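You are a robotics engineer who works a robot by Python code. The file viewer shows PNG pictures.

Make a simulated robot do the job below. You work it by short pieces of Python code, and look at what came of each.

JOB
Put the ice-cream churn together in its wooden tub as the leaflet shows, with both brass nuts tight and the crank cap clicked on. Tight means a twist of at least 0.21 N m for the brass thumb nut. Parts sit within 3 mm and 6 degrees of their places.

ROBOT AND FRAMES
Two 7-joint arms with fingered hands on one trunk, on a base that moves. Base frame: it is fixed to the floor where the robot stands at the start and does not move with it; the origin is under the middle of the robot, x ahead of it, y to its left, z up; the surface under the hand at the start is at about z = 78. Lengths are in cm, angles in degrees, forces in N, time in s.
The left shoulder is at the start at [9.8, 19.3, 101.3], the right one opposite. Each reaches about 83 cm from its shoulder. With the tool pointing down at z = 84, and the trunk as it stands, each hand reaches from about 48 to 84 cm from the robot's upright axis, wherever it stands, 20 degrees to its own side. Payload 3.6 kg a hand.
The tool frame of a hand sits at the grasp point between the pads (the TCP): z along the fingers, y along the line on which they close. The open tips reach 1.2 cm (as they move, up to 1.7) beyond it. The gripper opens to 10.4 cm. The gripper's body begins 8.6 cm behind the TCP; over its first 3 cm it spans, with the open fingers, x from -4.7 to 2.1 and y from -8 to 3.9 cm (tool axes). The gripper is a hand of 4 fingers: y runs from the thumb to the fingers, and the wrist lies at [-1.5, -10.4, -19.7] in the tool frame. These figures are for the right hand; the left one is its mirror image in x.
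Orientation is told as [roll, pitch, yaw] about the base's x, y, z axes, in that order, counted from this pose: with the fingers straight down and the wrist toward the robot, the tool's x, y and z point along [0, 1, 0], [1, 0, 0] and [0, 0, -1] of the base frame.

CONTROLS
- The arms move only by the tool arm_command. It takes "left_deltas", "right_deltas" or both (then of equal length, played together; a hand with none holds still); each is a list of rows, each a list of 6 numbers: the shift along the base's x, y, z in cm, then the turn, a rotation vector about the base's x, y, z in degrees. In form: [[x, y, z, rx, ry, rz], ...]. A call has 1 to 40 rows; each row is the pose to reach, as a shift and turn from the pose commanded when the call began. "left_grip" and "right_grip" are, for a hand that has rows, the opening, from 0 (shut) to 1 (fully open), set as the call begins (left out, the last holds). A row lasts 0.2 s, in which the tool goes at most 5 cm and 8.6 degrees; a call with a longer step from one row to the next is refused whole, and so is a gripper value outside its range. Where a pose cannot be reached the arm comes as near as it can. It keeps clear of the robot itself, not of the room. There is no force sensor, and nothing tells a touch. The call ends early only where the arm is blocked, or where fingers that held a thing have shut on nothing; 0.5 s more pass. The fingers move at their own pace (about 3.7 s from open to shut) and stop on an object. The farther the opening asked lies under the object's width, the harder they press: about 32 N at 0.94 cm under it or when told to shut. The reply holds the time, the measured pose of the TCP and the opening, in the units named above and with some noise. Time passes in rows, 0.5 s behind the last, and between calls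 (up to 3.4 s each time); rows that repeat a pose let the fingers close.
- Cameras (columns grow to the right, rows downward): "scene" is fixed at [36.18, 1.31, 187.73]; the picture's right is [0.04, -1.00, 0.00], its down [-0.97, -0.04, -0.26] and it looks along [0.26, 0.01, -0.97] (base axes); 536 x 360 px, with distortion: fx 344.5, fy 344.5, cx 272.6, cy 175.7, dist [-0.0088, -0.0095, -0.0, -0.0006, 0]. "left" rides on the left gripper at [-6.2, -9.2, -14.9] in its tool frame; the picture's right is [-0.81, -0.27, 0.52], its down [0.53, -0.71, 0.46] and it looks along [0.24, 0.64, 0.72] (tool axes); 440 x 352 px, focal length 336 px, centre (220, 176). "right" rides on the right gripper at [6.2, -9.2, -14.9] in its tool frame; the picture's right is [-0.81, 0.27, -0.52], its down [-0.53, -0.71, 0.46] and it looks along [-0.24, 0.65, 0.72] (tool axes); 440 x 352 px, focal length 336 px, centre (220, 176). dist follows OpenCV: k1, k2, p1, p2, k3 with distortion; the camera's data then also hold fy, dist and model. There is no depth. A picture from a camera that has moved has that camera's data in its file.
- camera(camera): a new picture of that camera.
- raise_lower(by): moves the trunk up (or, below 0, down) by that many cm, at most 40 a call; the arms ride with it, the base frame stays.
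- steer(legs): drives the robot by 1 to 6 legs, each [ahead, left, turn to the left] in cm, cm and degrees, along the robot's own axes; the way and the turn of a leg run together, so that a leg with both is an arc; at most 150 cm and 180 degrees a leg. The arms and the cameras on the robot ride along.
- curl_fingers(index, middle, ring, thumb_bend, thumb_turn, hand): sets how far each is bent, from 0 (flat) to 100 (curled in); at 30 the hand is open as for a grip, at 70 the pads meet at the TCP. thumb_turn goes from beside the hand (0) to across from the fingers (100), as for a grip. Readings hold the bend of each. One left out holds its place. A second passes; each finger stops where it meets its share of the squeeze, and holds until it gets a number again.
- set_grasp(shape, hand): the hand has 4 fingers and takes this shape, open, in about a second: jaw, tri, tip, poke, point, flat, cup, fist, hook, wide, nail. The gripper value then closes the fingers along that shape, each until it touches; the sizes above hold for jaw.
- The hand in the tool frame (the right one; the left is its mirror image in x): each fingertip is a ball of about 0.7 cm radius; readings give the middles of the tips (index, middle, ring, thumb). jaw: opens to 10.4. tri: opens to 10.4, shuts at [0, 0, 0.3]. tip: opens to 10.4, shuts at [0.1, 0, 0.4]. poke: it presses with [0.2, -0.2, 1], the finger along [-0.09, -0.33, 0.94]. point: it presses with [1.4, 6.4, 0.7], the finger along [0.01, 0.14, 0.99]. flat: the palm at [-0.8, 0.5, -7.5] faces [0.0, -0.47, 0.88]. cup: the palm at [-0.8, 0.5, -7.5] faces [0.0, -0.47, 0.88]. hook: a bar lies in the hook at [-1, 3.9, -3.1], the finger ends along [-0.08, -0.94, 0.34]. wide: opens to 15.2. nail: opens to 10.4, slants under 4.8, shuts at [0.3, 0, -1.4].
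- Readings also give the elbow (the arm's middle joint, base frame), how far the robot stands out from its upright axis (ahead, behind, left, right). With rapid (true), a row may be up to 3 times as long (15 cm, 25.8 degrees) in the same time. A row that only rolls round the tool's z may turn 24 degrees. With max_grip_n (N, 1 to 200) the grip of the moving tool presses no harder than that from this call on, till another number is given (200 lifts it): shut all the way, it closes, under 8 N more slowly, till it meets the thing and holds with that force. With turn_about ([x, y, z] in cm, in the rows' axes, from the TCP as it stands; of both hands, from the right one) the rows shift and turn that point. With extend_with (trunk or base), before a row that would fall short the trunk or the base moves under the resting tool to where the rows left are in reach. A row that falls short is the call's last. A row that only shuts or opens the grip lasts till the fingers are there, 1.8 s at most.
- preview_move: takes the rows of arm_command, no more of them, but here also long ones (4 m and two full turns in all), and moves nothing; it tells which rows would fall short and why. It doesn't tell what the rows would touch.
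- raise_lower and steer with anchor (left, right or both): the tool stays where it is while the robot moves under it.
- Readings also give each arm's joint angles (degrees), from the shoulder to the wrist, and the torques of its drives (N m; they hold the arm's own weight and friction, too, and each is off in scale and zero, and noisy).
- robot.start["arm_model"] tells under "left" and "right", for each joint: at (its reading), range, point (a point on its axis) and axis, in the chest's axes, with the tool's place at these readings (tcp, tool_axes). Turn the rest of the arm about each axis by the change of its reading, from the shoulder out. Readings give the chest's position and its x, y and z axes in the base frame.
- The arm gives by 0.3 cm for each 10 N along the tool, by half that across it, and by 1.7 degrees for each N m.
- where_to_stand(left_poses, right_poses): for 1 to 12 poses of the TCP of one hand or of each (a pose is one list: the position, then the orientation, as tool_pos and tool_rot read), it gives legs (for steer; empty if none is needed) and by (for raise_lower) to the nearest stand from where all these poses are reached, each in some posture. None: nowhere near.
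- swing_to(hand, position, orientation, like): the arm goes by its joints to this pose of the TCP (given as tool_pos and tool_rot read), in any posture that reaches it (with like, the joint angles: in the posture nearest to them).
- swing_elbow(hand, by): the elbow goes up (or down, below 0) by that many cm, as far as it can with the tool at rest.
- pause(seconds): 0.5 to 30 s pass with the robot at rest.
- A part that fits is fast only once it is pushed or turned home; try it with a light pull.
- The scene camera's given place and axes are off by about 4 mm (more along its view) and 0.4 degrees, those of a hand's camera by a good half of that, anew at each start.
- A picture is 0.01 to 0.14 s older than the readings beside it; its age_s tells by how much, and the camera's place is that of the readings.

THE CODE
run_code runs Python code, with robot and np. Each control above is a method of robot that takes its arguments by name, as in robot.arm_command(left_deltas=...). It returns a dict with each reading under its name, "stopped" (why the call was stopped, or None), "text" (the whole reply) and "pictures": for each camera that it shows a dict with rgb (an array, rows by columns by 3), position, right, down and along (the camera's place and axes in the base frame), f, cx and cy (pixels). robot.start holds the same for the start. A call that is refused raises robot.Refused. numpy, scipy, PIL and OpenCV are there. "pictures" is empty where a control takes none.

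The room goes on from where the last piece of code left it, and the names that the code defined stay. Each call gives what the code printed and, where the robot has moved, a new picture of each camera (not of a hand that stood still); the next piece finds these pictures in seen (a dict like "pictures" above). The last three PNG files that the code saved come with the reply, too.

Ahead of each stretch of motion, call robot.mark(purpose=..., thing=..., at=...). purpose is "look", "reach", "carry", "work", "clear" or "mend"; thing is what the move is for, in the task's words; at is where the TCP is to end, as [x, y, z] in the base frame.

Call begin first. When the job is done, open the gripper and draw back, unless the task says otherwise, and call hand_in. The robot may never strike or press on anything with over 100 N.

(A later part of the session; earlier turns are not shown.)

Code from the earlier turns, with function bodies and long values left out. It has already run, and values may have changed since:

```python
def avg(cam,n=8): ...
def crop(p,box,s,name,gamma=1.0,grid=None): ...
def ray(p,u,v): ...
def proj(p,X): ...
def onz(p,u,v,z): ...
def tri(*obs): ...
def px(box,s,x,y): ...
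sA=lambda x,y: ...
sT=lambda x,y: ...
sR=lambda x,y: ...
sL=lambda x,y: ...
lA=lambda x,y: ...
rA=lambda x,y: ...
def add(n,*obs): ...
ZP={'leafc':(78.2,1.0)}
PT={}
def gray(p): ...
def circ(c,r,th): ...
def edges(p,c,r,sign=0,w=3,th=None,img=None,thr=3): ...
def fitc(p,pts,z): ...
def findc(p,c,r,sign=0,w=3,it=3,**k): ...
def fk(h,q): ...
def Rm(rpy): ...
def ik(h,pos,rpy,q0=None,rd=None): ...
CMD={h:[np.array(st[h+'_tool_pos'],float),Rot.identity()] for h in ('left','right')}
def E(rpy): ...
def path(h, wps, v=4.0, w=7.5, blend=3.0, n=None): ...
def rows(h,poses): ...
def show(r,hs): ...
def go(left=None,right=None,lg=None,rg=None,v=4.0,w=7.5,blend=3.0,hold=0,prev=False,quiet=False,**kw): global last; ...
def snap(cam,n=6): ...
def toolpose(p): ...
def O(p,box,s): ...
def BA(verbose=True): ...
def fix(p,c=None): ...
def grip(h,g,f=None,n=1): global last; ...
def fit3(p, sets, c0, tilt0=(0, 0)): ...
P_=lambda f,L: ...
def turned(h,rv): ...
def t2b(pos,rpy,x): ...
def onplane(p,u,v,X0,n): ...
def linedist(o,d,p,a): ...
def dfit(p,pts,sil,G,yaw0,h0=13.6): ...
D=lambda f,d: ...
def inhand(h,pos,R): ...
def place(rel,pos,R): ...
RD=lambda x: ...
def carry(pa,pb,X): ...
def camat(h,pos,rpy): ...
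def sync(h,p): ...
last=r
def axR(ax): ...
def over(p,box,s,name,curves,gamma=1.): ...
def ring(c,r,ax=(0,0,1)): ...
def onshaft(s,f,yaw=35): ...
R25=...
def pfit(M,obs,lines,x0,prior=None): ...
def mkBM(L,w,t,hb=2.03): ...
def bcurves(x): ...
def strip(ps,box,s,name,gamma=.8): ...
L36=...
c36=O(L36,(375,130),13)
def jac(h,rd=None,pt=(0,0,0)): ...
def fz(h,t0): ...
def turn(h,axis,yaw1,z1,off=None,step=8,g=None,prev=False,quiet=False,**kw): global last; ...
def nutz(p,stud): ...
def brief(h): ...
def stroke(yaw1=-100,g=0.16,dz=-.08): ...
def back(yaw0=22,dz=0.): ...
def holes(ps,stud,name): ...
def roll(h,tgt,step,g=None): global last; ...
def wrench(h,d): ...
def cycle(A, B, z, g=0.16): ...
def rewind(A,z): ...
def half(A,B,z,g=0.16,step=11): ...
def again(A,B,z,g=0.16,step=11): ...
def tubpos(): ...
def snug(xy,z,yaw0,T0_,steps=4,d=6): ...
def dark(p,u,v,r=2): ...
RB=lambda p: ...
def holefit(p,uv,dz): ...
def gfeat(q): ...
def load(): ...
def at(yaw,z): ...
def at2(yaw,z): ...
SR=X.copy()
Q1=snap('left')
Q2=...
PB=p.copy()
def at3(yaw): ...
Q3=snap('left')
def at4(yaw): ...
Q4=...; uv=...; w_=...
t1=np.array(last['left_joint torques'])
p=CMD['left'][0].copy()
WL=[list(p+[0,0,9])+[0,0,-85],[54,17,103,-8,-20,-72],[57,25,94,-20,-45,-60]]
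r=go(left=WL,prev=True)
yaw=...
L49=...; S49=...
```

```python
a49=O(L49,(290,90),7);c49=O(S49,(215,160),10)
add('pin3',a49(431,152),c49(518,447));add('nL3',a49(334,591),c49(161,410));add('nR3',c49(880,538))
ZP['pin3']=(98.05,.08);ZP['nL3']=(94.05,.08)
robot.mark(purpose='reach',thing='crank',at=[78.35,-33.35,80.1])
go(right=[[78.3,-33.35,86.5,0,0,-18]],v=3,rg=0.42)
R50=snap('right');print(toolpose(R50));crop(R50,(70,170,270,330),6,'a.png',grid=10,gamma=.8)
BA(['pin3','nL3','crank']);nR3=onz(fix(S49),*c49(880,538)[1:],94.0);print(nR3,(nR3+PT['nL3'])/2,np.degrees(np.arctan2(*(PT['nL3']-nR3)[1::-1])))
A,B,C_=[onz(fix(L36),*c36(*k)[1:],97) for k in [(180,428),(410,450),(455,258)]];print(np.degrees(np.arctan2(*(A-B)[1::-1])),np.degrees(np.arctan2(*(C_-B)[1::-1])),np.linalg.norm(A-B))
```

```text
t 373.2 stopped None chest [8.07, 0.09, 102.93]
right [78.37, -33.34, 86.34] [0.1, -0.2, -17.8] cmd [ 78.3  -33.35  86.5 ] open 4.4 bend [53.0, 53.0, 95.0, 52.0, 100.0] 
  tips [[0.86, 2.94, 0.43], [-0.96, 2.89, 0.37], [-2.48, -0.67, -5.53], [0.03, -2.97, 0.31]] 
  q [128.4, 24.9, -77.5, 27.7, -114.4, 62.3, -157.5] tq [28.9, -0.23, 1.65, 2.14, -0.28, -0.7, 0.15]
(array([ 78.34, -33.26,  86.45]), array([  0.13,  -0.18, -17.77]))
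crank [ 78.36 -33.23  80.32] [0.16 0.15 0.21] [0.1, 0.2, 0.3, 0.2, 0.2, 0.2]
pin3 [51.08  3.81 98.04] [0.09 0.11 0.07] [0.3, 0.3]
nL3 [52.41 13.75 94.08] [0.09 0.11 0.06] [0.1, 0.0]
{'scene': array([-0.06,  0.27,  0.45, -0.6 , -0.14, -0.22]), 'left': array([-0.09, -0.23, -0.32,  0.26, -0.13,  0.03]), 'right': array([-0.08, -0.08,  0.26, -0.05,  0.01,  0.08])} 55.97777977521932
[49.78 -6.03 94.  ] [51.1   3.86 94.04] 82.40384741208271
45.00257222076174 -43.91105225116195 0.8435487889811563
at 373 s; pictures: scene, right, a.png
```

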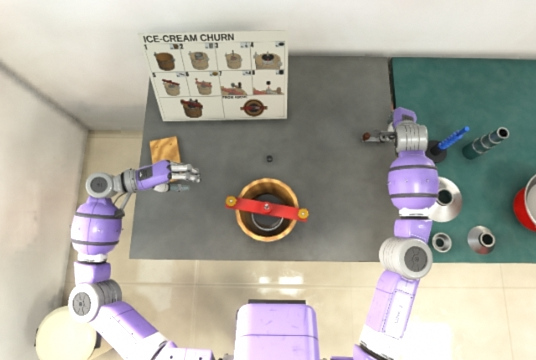

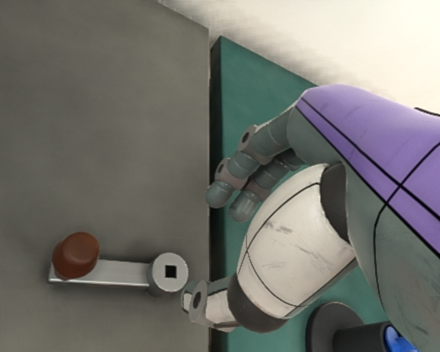

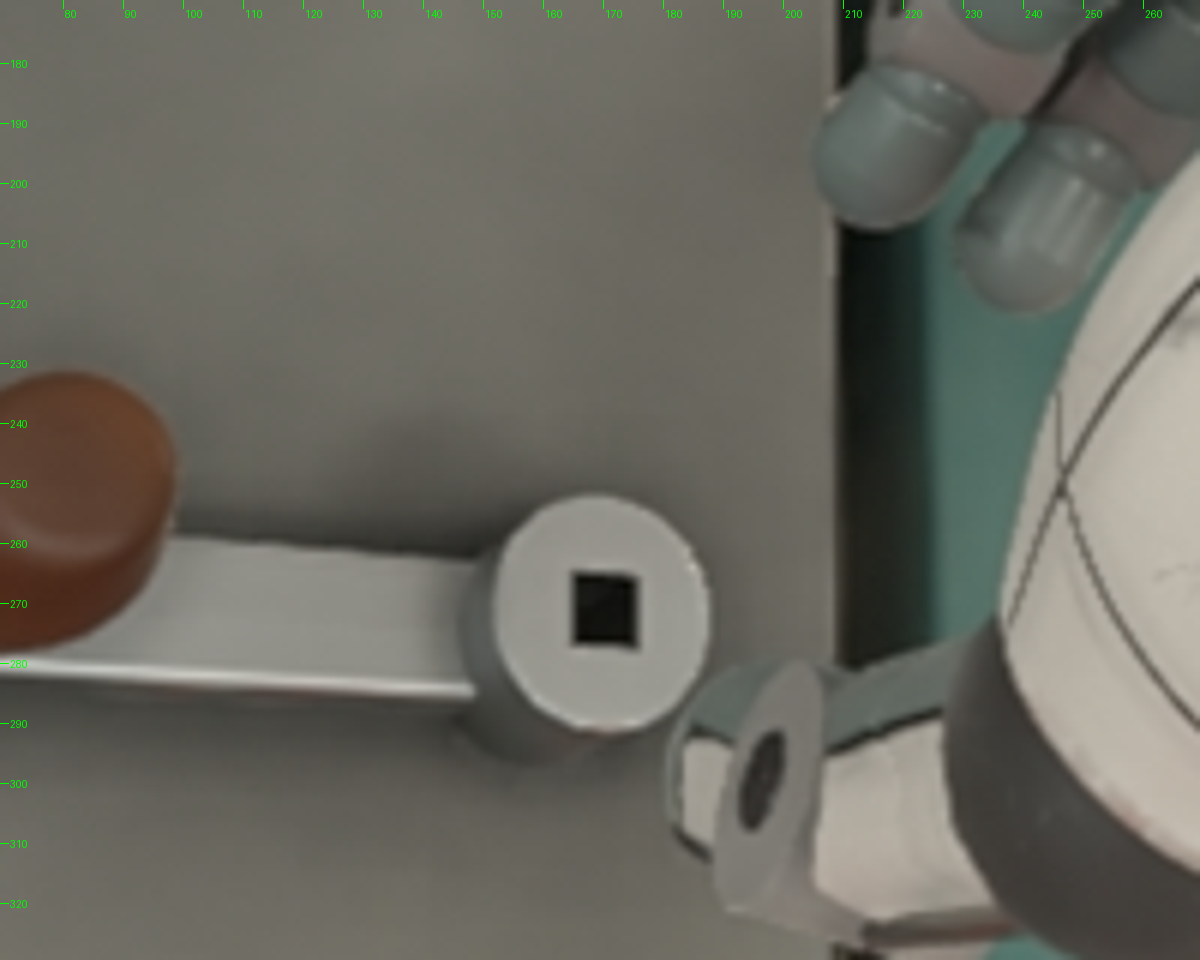

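```python
a50=O(R50,(70,170),6);add('crank',a50(605,609));e25=O(R25,(80,30),10)
crop(R50,(35,225,115,295),12,'a.png',grid=10,gamma=.8)
BA(['crank','knob']);c=PT['crank'];q=fix(R50)
sq=np.array([onz(q,*a50(*k)[1:],c[2]) for k in [(571,570),(639,574),(638,649),(572,646)]]);print(sq.mean(0),np.linalg.norm(np.diff(np.vstack([sq,sq[:1]]),axis=0),axis=1))
print(findc(R50,c,1.3,-1,w=3,thr=5)[:3])
for z in (78.8,79,79.2):
    A=[onz(q,*a50(*k)[1:],z) for k in [(175,535),(475,561),(10,673),(474,697)]];d=A[2]-A[3];d/=np.linalg.norm(d);n=np.array([-d[1],d[0],0])
    print(z,np.degrees(np.arctan2(d[1],d[0])),[round(float((a-c)@n),2) for a in A],[(round(float((onz(fix(R25),*e25(*k)[1:],z)-c)@d),2),round(float((onz(fix(R25),*e25(*k)[1:],z)-c)@n),2)) for k in [(168,645),(100,497),(780,578),(710,452)]])
```

```text
crank [ 78.39 -33.28  80.28] [0.14 0.13 0.2 ] [0.1, 0.1, 0.3, 0.2, 0.2, 0.2, 0.1]
knob [ 77.74 -27.03  83.33] [0.15 0.13 0.2 ] [0.3, 0.5, 0.4, 0.1]
{'scene': array([-0.08,  0.27,  0.42, -0.6 , -0.13, -0.22]), 'left': array([-0.09, -0.23, -0.33,  0.26, -0.13,  0.04]), 'right': array([-0.09, -0.08,  0.25, -0.05,  0.01,  0.08])} 56.19295235301139
[ 78.39 -33.29  80.28] [0.82 0.84 0.78 0.83]
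(array([ 78.38, -33.28,   1.3 ]), 0.007, 60)
78.8 95.4892376971149 [-0.87, -0.86, 0.67, 0.67] [(7.06, 0.6), (6.99, -0.96), (0.77, 0.53), (0.77, -1.0)]
79 95.48923769711479 [-0.8, -0.8, 0.72, 0.72] [(7.18, 0.74), (7.11, -0.81), (0.94, 0.68), (0.94, -0.84)]
79.2 95.48923769711483 [-0.74, -0.74, 0.77, 0.77] [(7.29, 0.88), (7.22, -0.65), (1.11, 0.82), (1.11, -0.69)]
at 373 s; pictures: a.png
```

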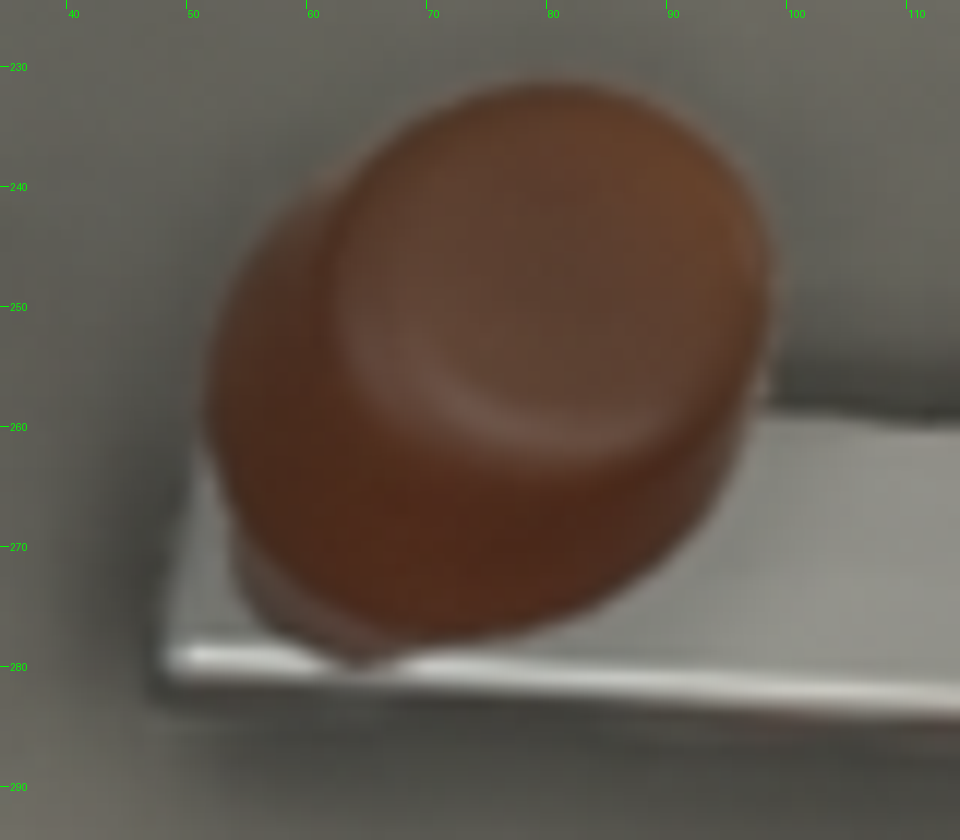

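```python
import inspect
R51=snap('right');S51=snap('scene')
crop(R51,(0,0,440,352),2,'a.png')
over(R51,(150,130,310,290),5,'b.png',[ring([78.39,-33.28,80.28],1.3),np.array([[78.39,-33.28,80.28]])])
crop(S51,(170,60,450,300),3.5,'c.png')
print(last['right_fingertips'],last['right_tool_pos'],last['right_tool_rot'])
```

```text
[[0.86, 2.94, 0.43], [-0.96, 2.89, 0.37], [-2.48, -0.67, -5.53], [0.03, -2.97, 0.31]] [78.37, -33.34, 86.34] [0.1, -0.2, -17.8]
at 373 s; pictures: a.png, b.png, c.png
```

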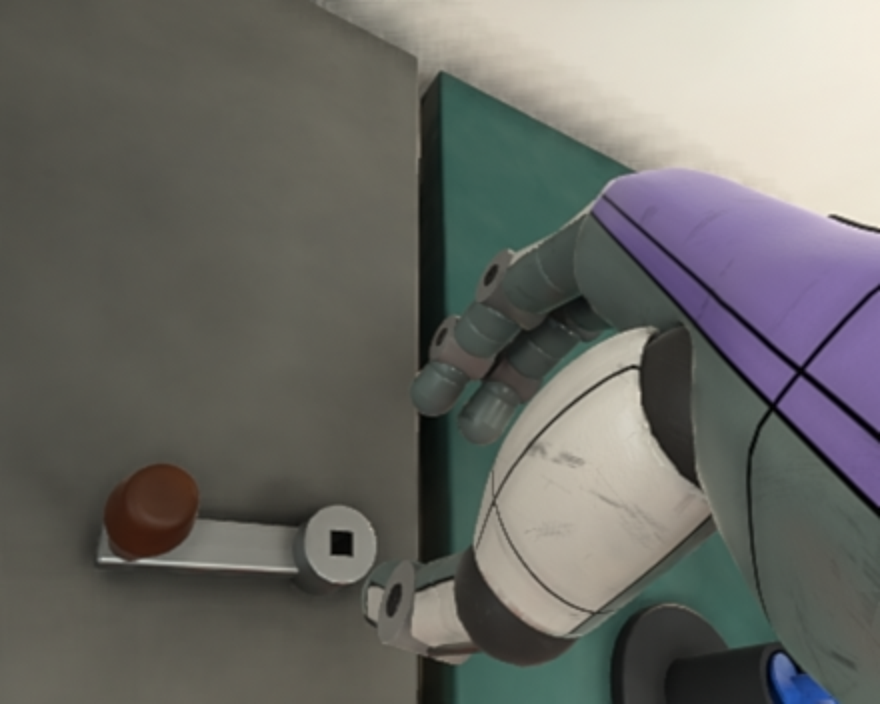

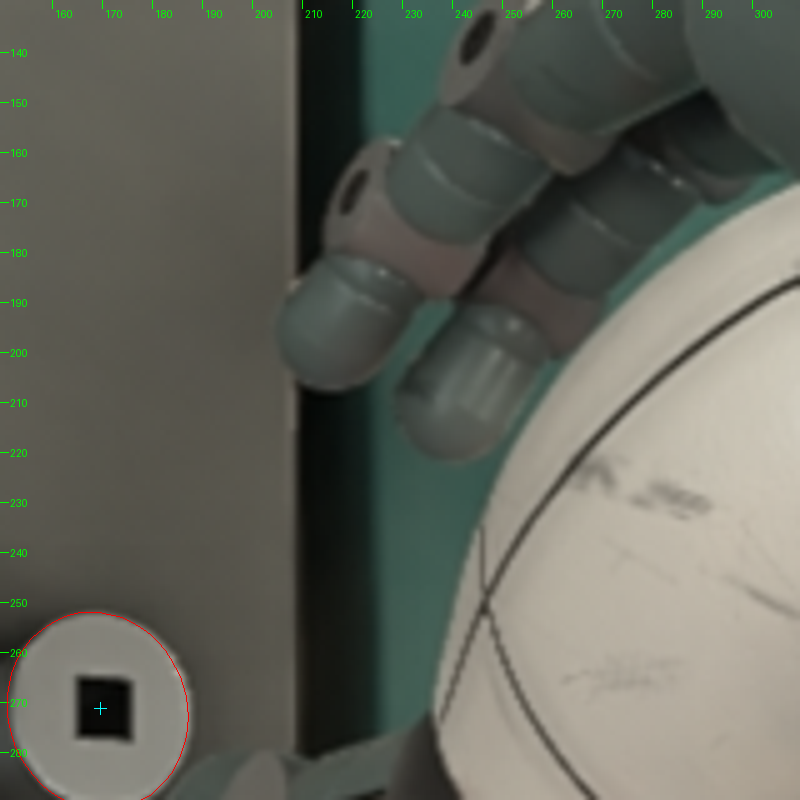

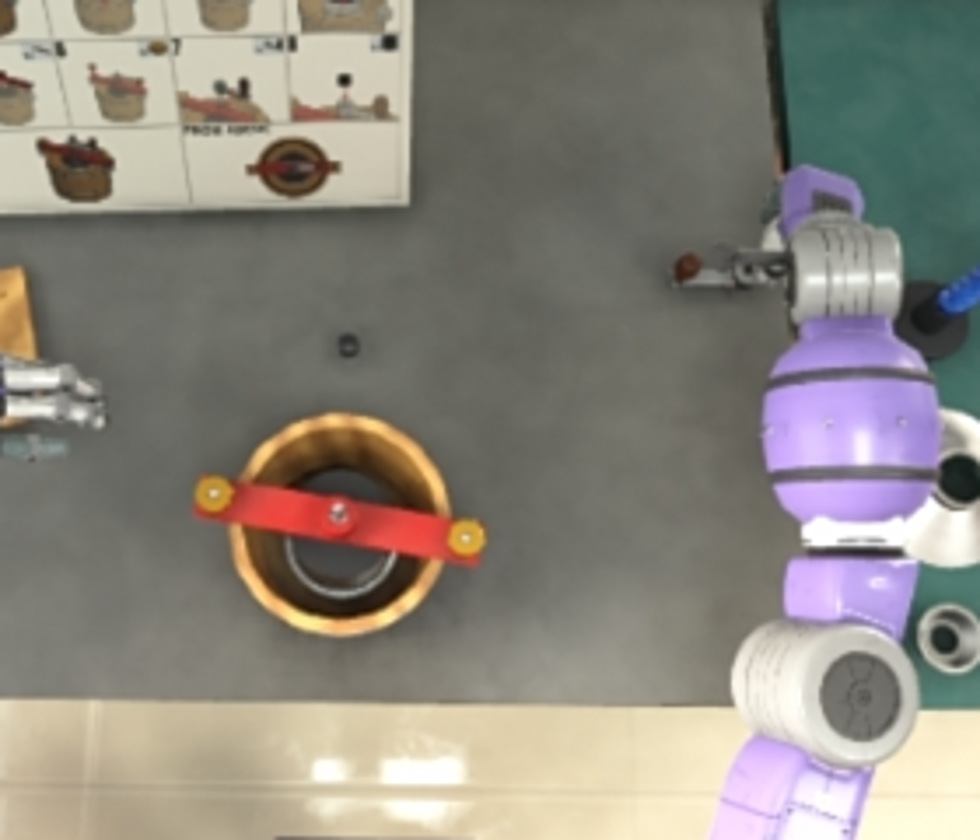

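```python
robot.mark(purpose='reach',thing='crank',at=[78.35,-33.3,80.0])
go(right=[[78.32,-33.33,80.1,0,0,-18]],v=2.0)
grip('right',0.125,f=200,n=2)
R52=snap('right')
crop(R52,(60,130,330,330),3.5,'a.png',grid=20)
over(R52,(180,195,270,285),9,'b.png',[ring([78.39,-33.28,80.28],1.3),np.array([[78.39,-33.28,80.28]])])
```

```text
t 374.8 stopped None chest [8.07, 0.1, 102.93]
right [78.41, -33.24, 79.83] [0.1, -0.2, -17.8] cmd [ 78.32 -33.33  80.1 ] open 4.4 bend [53.0, 53.0, 95.0, 52.0, 100.0] 
  tips [[0.86, 2.94, 0.43], [-0.96, 2.89, 0.37], [-2.48, -0.67, -5.53], [0.03, -2.97, 0.31]] 
  q [122.1, 25.6, -78.6, 29.4, -115.3, 56.3, -154.5] tq [30.32, -0.14, 1.69, 1.77, -0.2, -0.58, 0.14]
t 376.3 stopped None chest [8.08, 0.1, 102.93]
right [78.42, -33.24, 79.86] [0.1, -0.2, -17.8] cmd [ 78.32 -33.33  80.1 ] open 1.76 bend [65.0, 62.0, 99.0, 62.0, 100.0] 
  tips [[0.84, 1.4, 0.34], [-0.91, 1.77, 0.42], [-2.43, -0.77, -6.06], [0.17, -1.69, 0.15]] 
  q [122.1, 25.6, -78.5, 29.4, -115.3, 56.3, -154.5] tq [30.23, -0.02, 1.94, 1.58, -0.18, -0.56, 0.15]
at 376 s; pictures: scene, right, a.png, b.png
```

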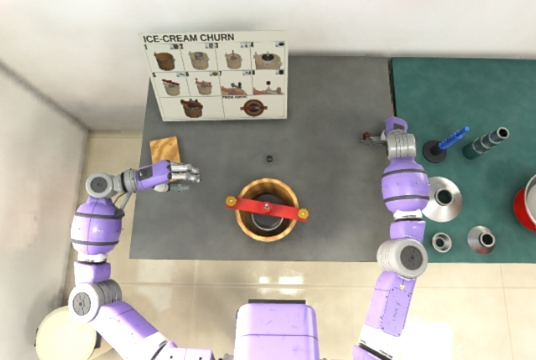

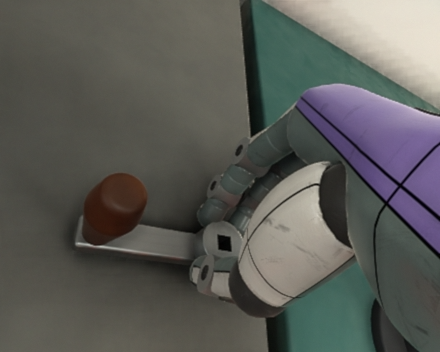

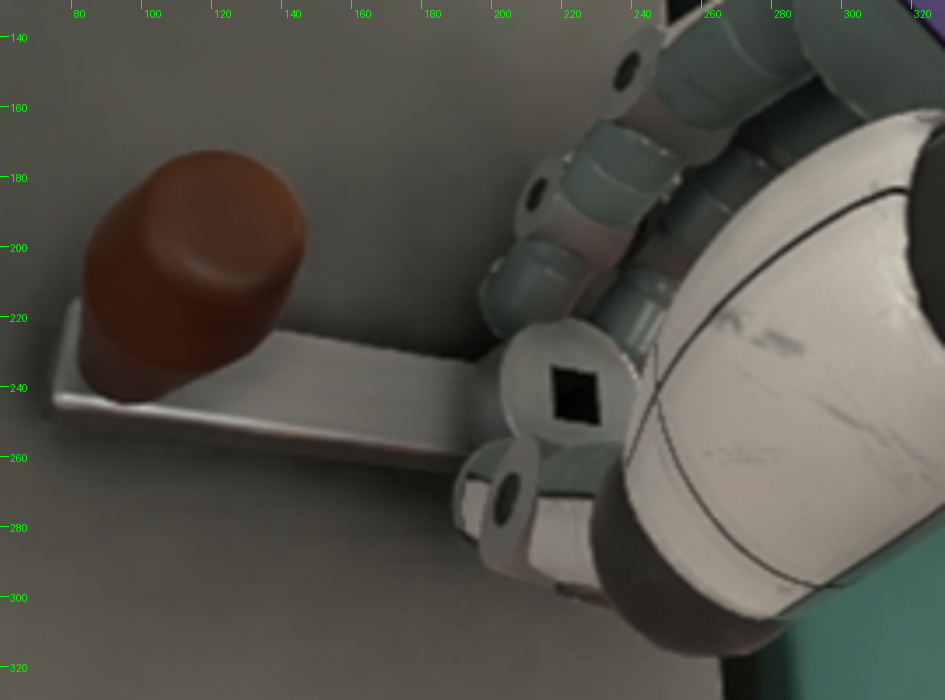

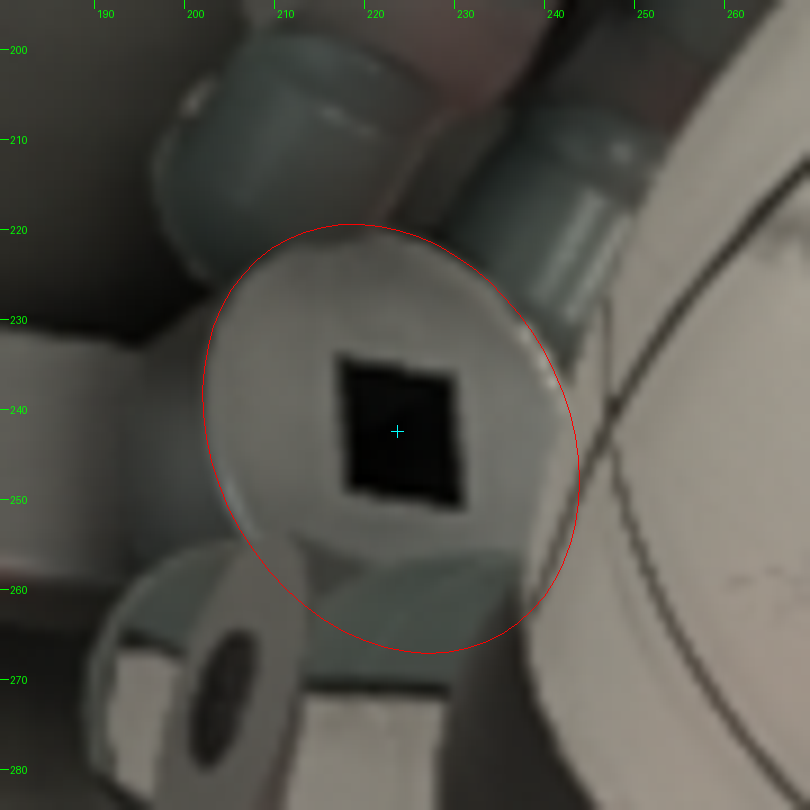

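```python
o=O(R52,(180,195,270,285),9)
HC=np.array([onz(fix(R52),*o(*a)[1:],80.28) for a in [(336,354),(454,374),(466,511),(345,490)]])
print(HC,HC.mean(0),[np.linalg.norm(HC[i]-HC[i-1]) for i in range(4)],[np.degrees(np.arctan2(*(HC[i]-HC[i-1])[1::-1])) for i in range(4)])
o=O(R52,(60,130,330,330),3.5)
AE=np.array([onz(fix(R52),*o(*a)[1:],79.1) for a in [(275,329),(470,361),(56,398),(450,448),(68,312)]])
print(AE,np.degrees(np.arctan2(*(AE[0]-AE[1])[1::-1])),np.degrees(np.arctan2(*(AE[2]-AE[3])[1::-1])))
robot.mark(purpose='carry',thing='crank',at=[51.08,3.75,101.5])
wps=[[78,-33,86,0,0,-18],[62,-14,102.5,0,0,0],[51.08,3.74,101.5,0,0,12.5]]
go(right=wps,prev=True)
```

```text
[[ 78.78 -32.85  80.28]
 [ 78.84 -33.68  80.28]
 [ 78.   -33.76  80.28]
 [ 77.96 -32.93  80.28]] [ 78.4  -33.31  80.28] [np.float64(0.8242390407312411), np.float64(0.8272583044656168), np.float64(0.8451964606838763), np.float64(0.8291226025763743)] [np.float64(5.324364449689111), np.float64(-85.8035006130716), np.float64(-174.59511257793088), np.float64(92.75005586867408)]
[[ 78.86 -28.91  79.1 ]
 [ 79.09 -32.07  79.1 ]
 [ 77.24 -26.25  79.1 ]
 [ 77.64 -31.82  79.1 ]
 [ 78.41 -26.12  79.1 ]] 94.25841214802148 94.11145671781564
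every row is in reach
right fingertips at the last pose, as now bent (base frame): [[52.4, 4.9, 101.1], [53.1, 3.2, 101.0], [51.1, 1.1, 107.6], [49.5, 3.5, 101.2]]
at 376 s; pictures: scene
```

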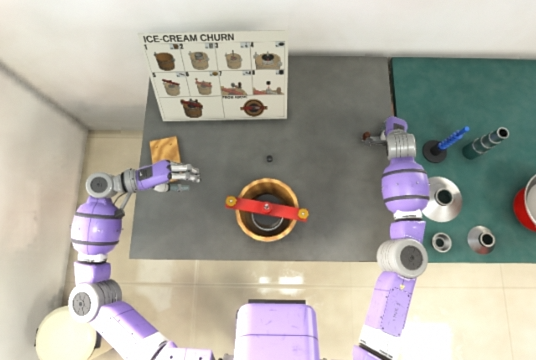

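```python
robot.mark(purpose='carry',thing='crank',at=[51.08,3.74,104.5])
wps=[[78,-33,86,0,0,-18],[62,-14,104,0,0,0],[51.08,3.74,104.5,0,0,13.8]]
go(right=wps,v=3.5)
R53=snap('right');L50=snap('left');L50['own']=L49['own']
crop(R53,(60,130,330,330),3.5,'a.png',grid=20)
def sq(c,a,w,z): 
    return np.array([[c[0]+w/2**.5*np.cos(np.radians(a+45+90*k)),c[1]+w/2**.5*np.sin(np.radians(a+45+90*k)),z] for k in range(5)])
ax=PT['pin3']
over(R53,(125,245,205,325),11,'b.png',[ring(ax,.3),sq(ax,126,.8,97.0),sq(ax,126,.8,94.8)])
crop(R53,(125,245,205,325),11,'c.png',grid=10)
```

```text
t 381.1 stopped None chest [8.08, 0.1, 102.93]
right [51.11, 3.78, 104.39] [0.2, 0.2, 13.7] cmd [ 51.08   3.74 104.5 ] open 1.82 bend [66.0, 63.0, 100.0, 62.0, 100.0] 
  tips [[0.88, 1.31, 0.25], [-0.91, 1.77, 0.42], [-2.54, -0.37, -6.64], [0.02, -1.72, 0.22]] 
  q [146.3, 18.6, -70.4, 99.7, -101.8, 98.0, -114.1] tq [21.38, 0.92, 4.21, -1.6, -0.6, -0.38, 0.22]
at 381 s; pictures: scene, right, a.png, b.png, c.png
```

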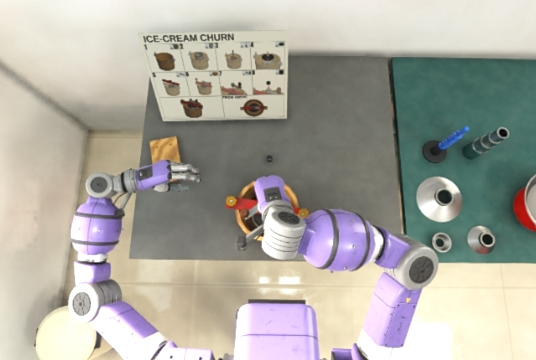

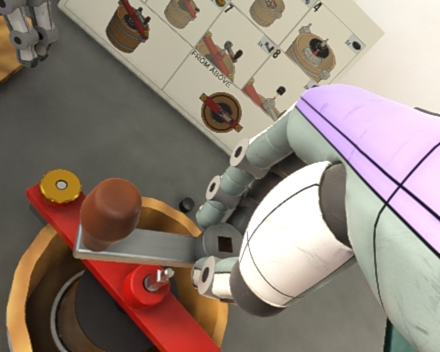

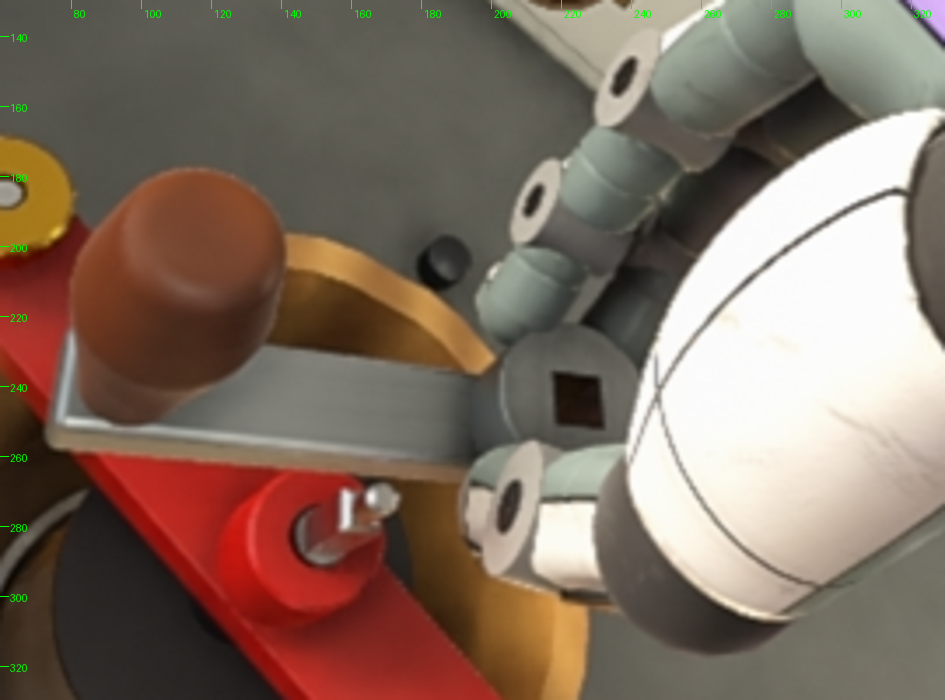

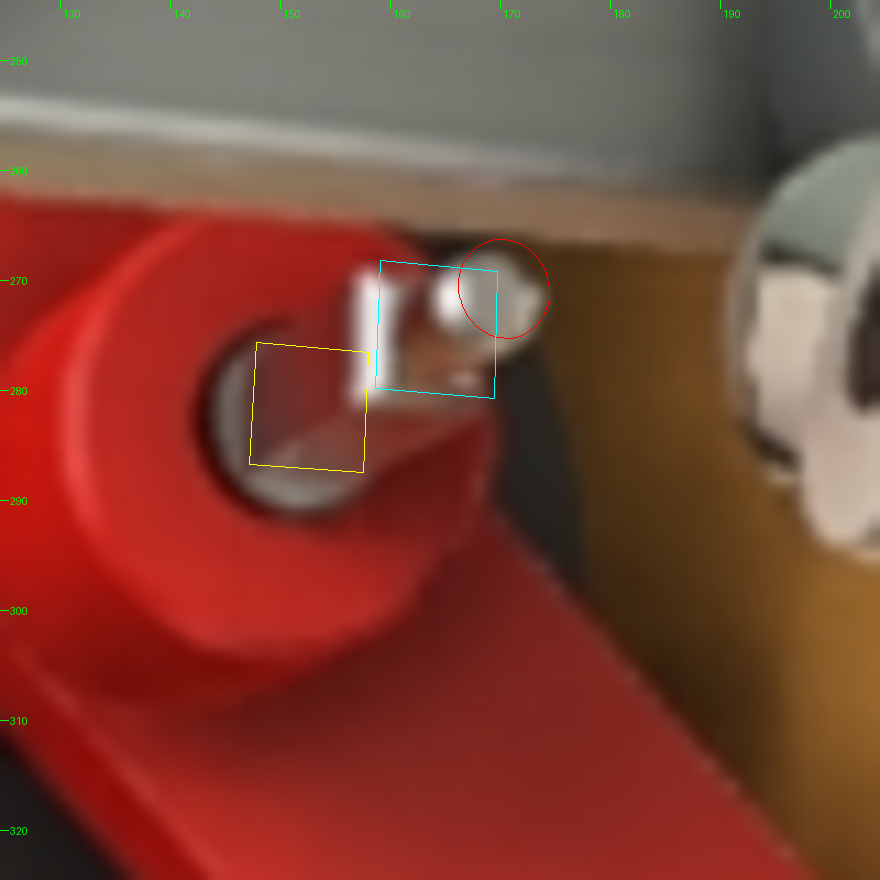

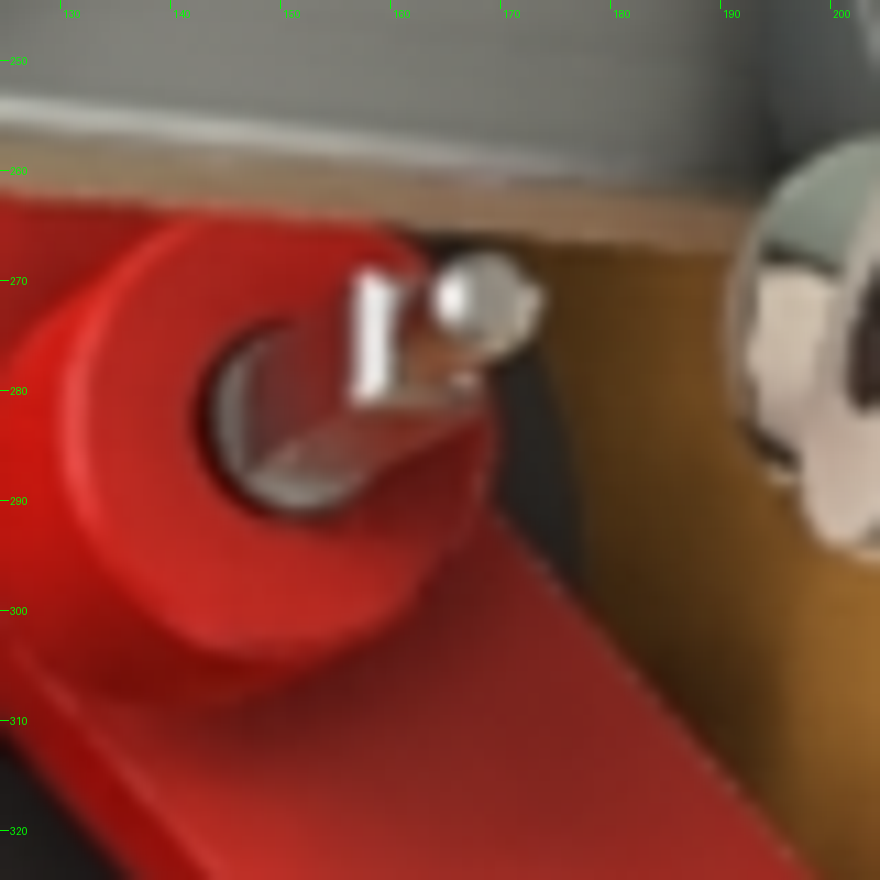

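```python
strip([R52,R53],(65,160,155,270),6,'a.png')
strip([R52,R53],(190,215,250,275),9,'b.png')
crop(L50,(240,0,440,200),4.5,'c.png',grid=20)
```

```text
at 381 s; pictures: a.png, b.png, c.png
```

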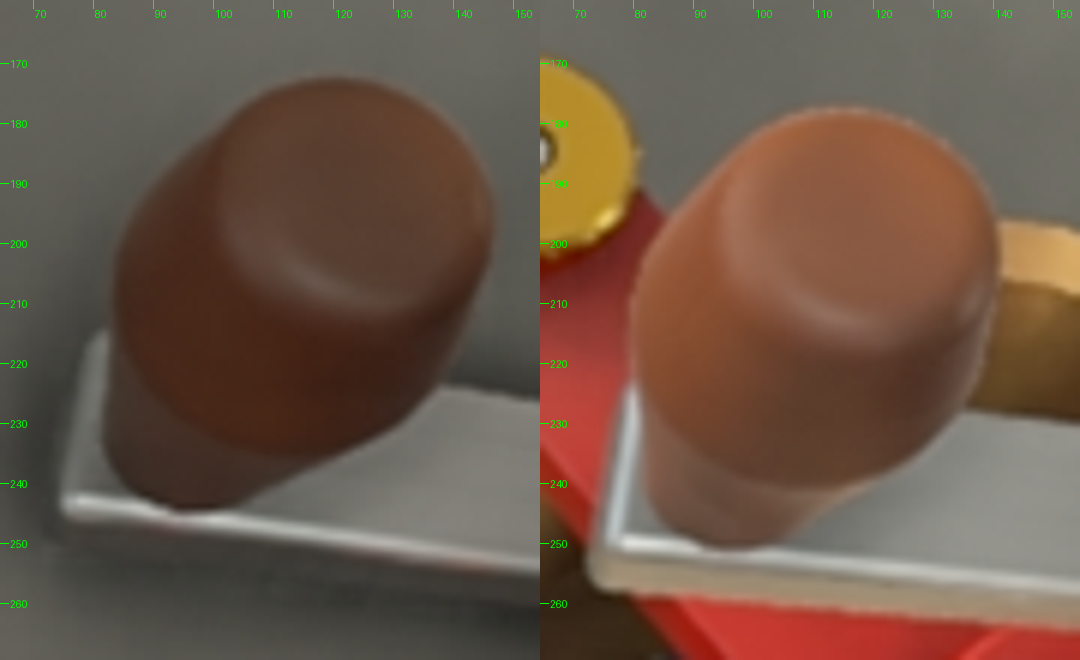

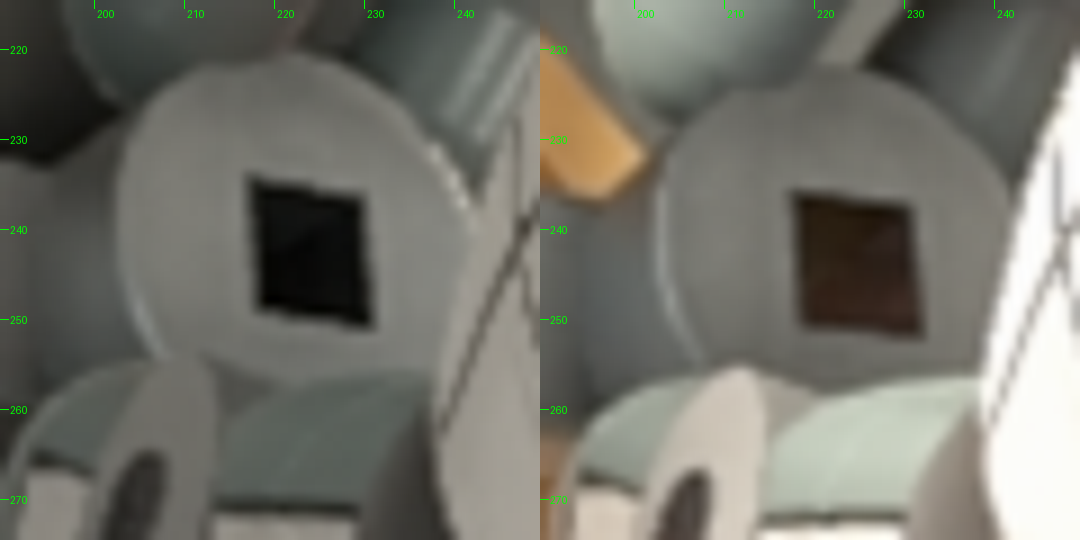

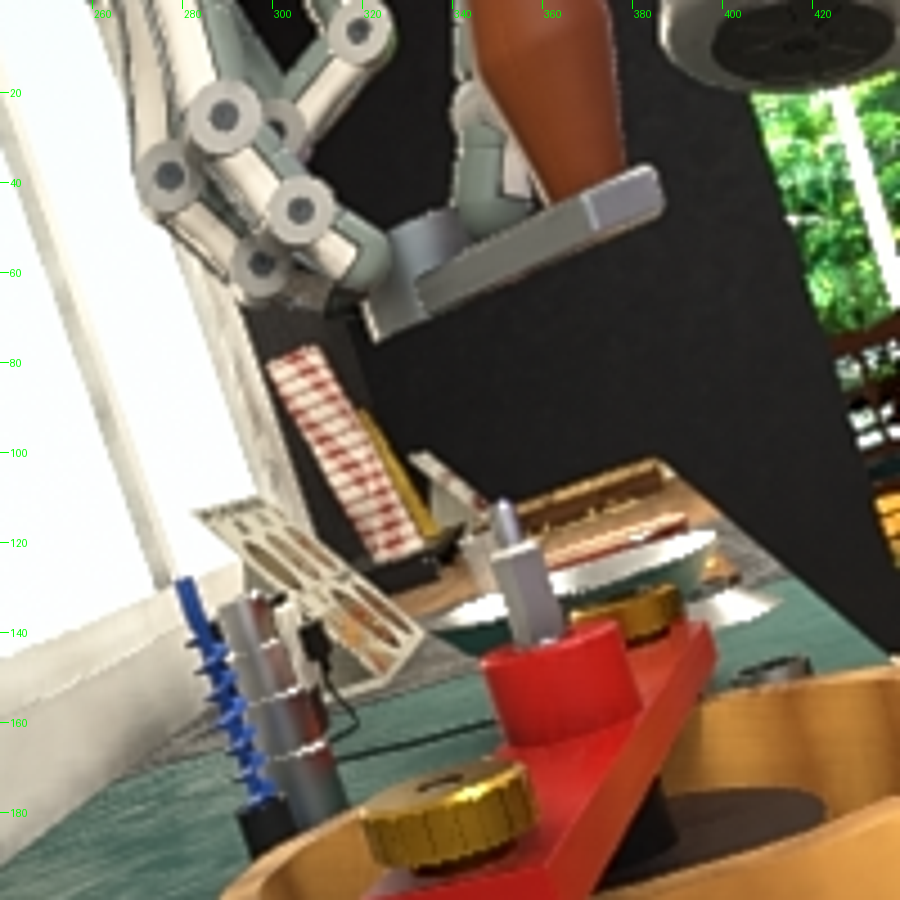

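```python
c0=np.array([78.40,-33.31,80.28]);Rc0=E([0,0,94.3])
def st(p,box,s,k): 
    w=(box[2]-box[0])*s
    return lambda x,y:(p,box[0]+(x-k*w)/s-.5,box[1]+y/s-.5)
a0=st(R52,(65,160,155,270),6,0);a1=st(R53,(65,160,155,270),6,1)
b0=st(R52,(190,215,250,275),9,0);b1=st(R53,(190,215,250,275),9,1)
def mp(ob,z): return Rc0.inv().apply(onz(fix(R52),*ob[1:],z)-c0)
MC={'h0':mp(b0(246,175),80.28),'h1':mp(b0(364,194),80.28),'h2':mp(b0(376,331),80.28),'h3':mp(b0(255,310),80.28),
    'kt':mp(a0(355,200),83.33),'kb':mp(a0(190,512),79.15),'ec':mp(a0(68,500),79.05)}
for k in MC: print(k,MC[k])
oL=O(L50,(240,0,440,200),4.5)
MC['e_tl']=[7.17,-.76,-1.2];MC['e_tr']=[7.17,.76,-1.2];MC['e_bl']=[7.17,-.76,-2];MC['e_br']=[7.17,.76,-2]
obs=[('h0',b1(791,191)),('h1',b1(913,204)),('h2',b1(925,339)),('h3',b1(801,324)),('kt',a1(860,229)),('kb',a1(730,550)),('ec',a1(614,541)),
     ('e_tl',oL(581,194)),('e_tr',oL(655,161)),('e_bl',oL(596,240)),('e_br',oL(670,208))]
xc=pfit(MC,obs,[],np.array([51.1,3.8,104.8,0,0,126]))
over(L50,(300,20,400,100),9,'a.png',[xc[:3]+RD(xc).apply(ring([0,0,0],1.3)),xc[:3]+RD(xc).apply(ring([0,0,-2],1.3)),xc[:3]+RD(xc).apply([MC[k] for k in ['e_tl','e_tr','e_br','e_bl','e_tl']])])
over(L50,(325,100,395,175),11,'b.png',[ring(ax,.3),sq(ax,126,.8,97.0),sq(ax,126,.8,94.8)])
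```

```text
h0 [ 0.43 -0.41  0.  ]
h1 [-0.4  -0.41  0.  ]
h2 [-0.42  0.43  0.  ]
h3 [0.41 0.41 0.  ]
kt [ 6.35 -0.07  3.05]
kb [ 6.25  0.6  -1.13]
ec [ 7.11  0.59 -1.23]
pos [ 51.14   3.48 104.53] tilt,yaw [ -3.64  -0.97 125.77] sd [0.02 0.01 0.03 0.53 0.62 0.34] 
res [-0.1 -0.2 -0.2  0.4  0.1  0.5 -0.1 -0.2 -0.3 -0.   3.4 -3.2  2.5 -3.1  2.7 -0.5  2.9  1.8  1.9 -1.2  1.9  0.5]
at 381 s; pictures: a.png, b.png
```

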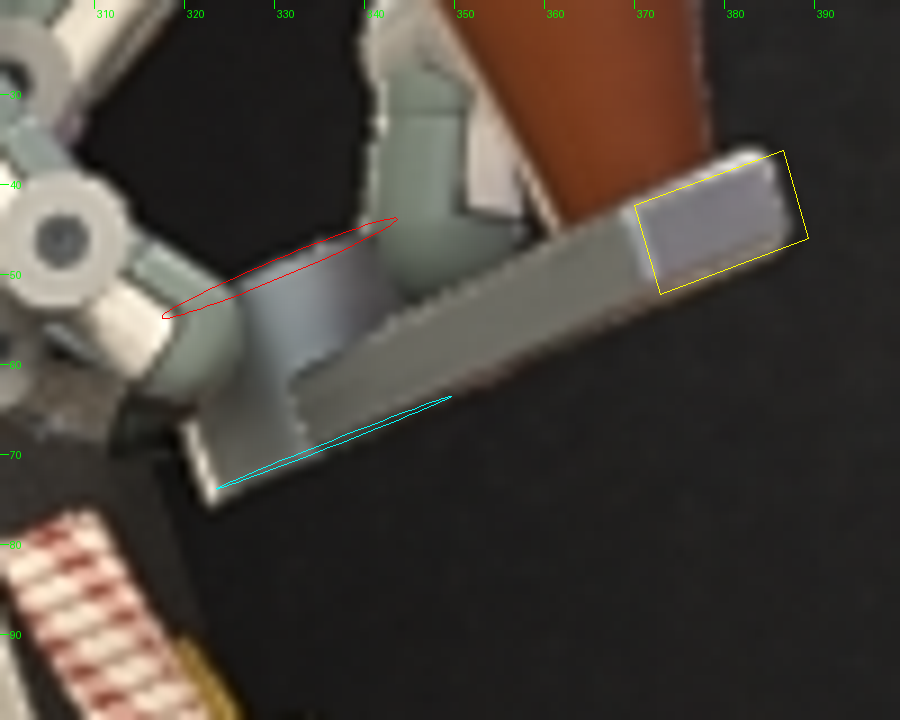

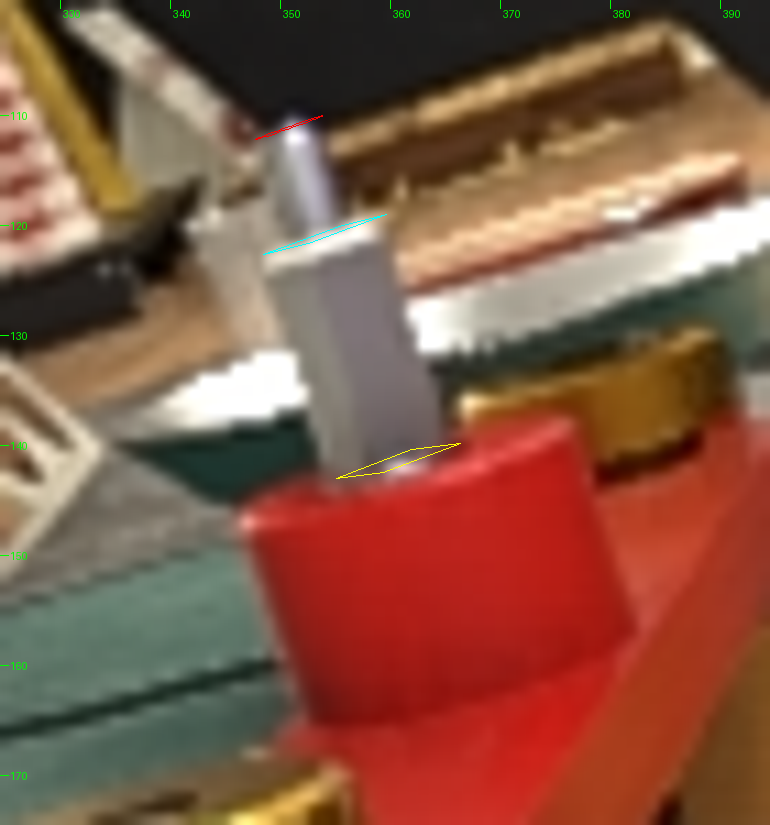

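```python
print(carry(R52,R53,c0))
x1=pfit(MC,obs[:7],[],np.array([51.1,3.8,104.8,0,0,126]))
oL=O(L50,(300,20,400,100),9)
# heights from left camera on vertical planes
R_=RD(x1);n_=E([0,0,126]).apply([0,1,0])
side=x1[:3]+R_.apply([0,-.76,-1.5])
for nm,a in dict(top0=(291,381),top1=(600,212),bot0=(313,451),bot1=(640,298)).items():
    X=onplane(L50,*oL(*a)[1:],side,n_);print(nm,X,(X-x1[:3])@E([0,0,126]).apply([1,0,0]))
d_=x1[:3]-fix(L50)['position'];d_[2]=0;d_/=np.linalg.norm(d_);print(fix(L50)['position'],d_)
for nm,a in dict(botL=(207,507),L=(182,425),top=(310,240)).items():
    print(nm,onplane(L50,*oL(*a)[1:],x1[:3]-(d_*1.3 if nm=='top' else 0),d_))
oP=O(L50,(325,100,395,175),11);oR=O(R53,(125,245,205,325),11)
print('pin',tri([oP(292,120),oR(490,303)]))
print('sqtop',tri([oP(320,232),oR(424,345)]))
print('sqbot',tri([oP(392,468),oR(298,415)]))
```

```text
[[ 51.09   3.59 104.65]]
pos [ 51.06   3.51 104.65] tilt,yaw [ -3.42  -0.1  126.54] sd [0.03 0.02 0.06 0.43 0.35 0.22] 
res [-0.3 -0.3 -0.4  0.1  0.4  0.3  0.2 -0.  -0.1  0.   1.  -0.4 -0.6  0.2]
top0 [ 51.27   4.43 103.24] 0.6246505572394182
top1 [ 47.87   9.11 103.01] 6.410747196178073
bot0 [ 51.28   4.42 102.45] 0.608303621610614
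bot1 [ 47.77   9.25 102.15] 6.5792499829812465
[47.38 40.57 99.2 ] [ 0.1 -1.   0. ]
botL [ 52.61   3.66 102.39]
L [ 52.59   3.66 103.35]
top [ 50.62   4.77 104.49]
Traceback (most recent call last):
  File "code111", line 14, in <module>
    print('pin',tri([oP(292,120),oR(490,303)]))
                ~~~^^^^^^^^^^^^^^^^^^^^^^^^^^^
  File "code4", line 22, in tri
    for p,u,v in obs:
        ^^^^^
ValueError: not enough values to unpack (expected 3, got 2)
at 381 s; pictures: none, as the robot has not moved
```

```python
print('pin',tri(oP(292,120),oR(490,303)))
print('sqtop',tri(oP(320,232),oR(424,345)))
print('sqbot',tri(oP(392,468),oR(298,415)))
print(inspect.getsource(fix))
for p in (R51,R52,R53): print(p['position'],fix(p)['position'],toolpose(p))
```

```text
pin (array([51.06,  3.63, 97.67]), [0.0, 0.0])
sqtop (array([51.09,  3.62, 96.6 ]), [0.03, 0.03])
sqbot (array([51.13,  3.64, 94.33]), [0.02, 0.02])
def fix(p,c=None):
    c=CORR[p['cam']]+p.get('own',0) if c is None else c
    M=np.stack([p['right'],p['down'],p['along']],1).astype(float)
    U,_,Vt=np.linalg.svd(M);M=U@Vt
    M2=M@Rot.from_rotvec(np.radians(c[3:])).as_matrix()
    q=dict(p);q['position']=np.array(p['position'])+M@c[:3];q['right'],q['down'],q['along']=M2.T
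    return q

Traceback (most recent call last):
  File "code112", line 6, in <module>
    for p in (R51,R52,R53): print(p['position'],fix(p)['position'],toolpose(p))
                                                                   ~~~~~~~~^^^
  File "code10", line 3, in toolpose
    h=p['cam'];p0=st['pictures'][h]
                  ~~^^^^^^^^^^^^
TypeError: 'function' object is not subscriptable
at 381 s; pictures: none, as the robot has not moved
```

```python
stp=st;st=robot.start
xc=np.array([51.14,3.48,104.55,-3.2,-0.4,126.2])
relC=inhand('right',xc[:3],RD(xc))
tg=place(relC,[51.08,3.63,100.2],E([0,0,126.5]));print(np.round(tg,2))
robot.mark(purpose='carry',thing='crank',at=tg[:3])
go(right=[tg],v=1.5,quiet=True);brief('right')
R54=snap('right');L51=snap('left');L51['own']=L49['own']
crop(L51,(315,60,415,160),9,'a.png',grid=10)
crop(R54,(150,205,260,315),8,'b.png',grid=10)
```

```text
[ 51.02   3.89 100.17   3.2   -0.37  14.09]
   382.4 [51.26, 3.83, 99.94] [3.3, -0.6, 14.1] open 1.82 tips [[0.88, 1.31, 0.25], [-0.91, 1.77, 0.42], [0.02, -1.7, 0.23]] 
     q [140.7, 22.0, -71.9, 106.6, -105.9, 93.2, -110.1] tq [21.44, 0.27, 4.81, -0.83, -0.49, -0.4, 0.04]
at 382 s; pictures: scene, right, a.png, b.png
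```

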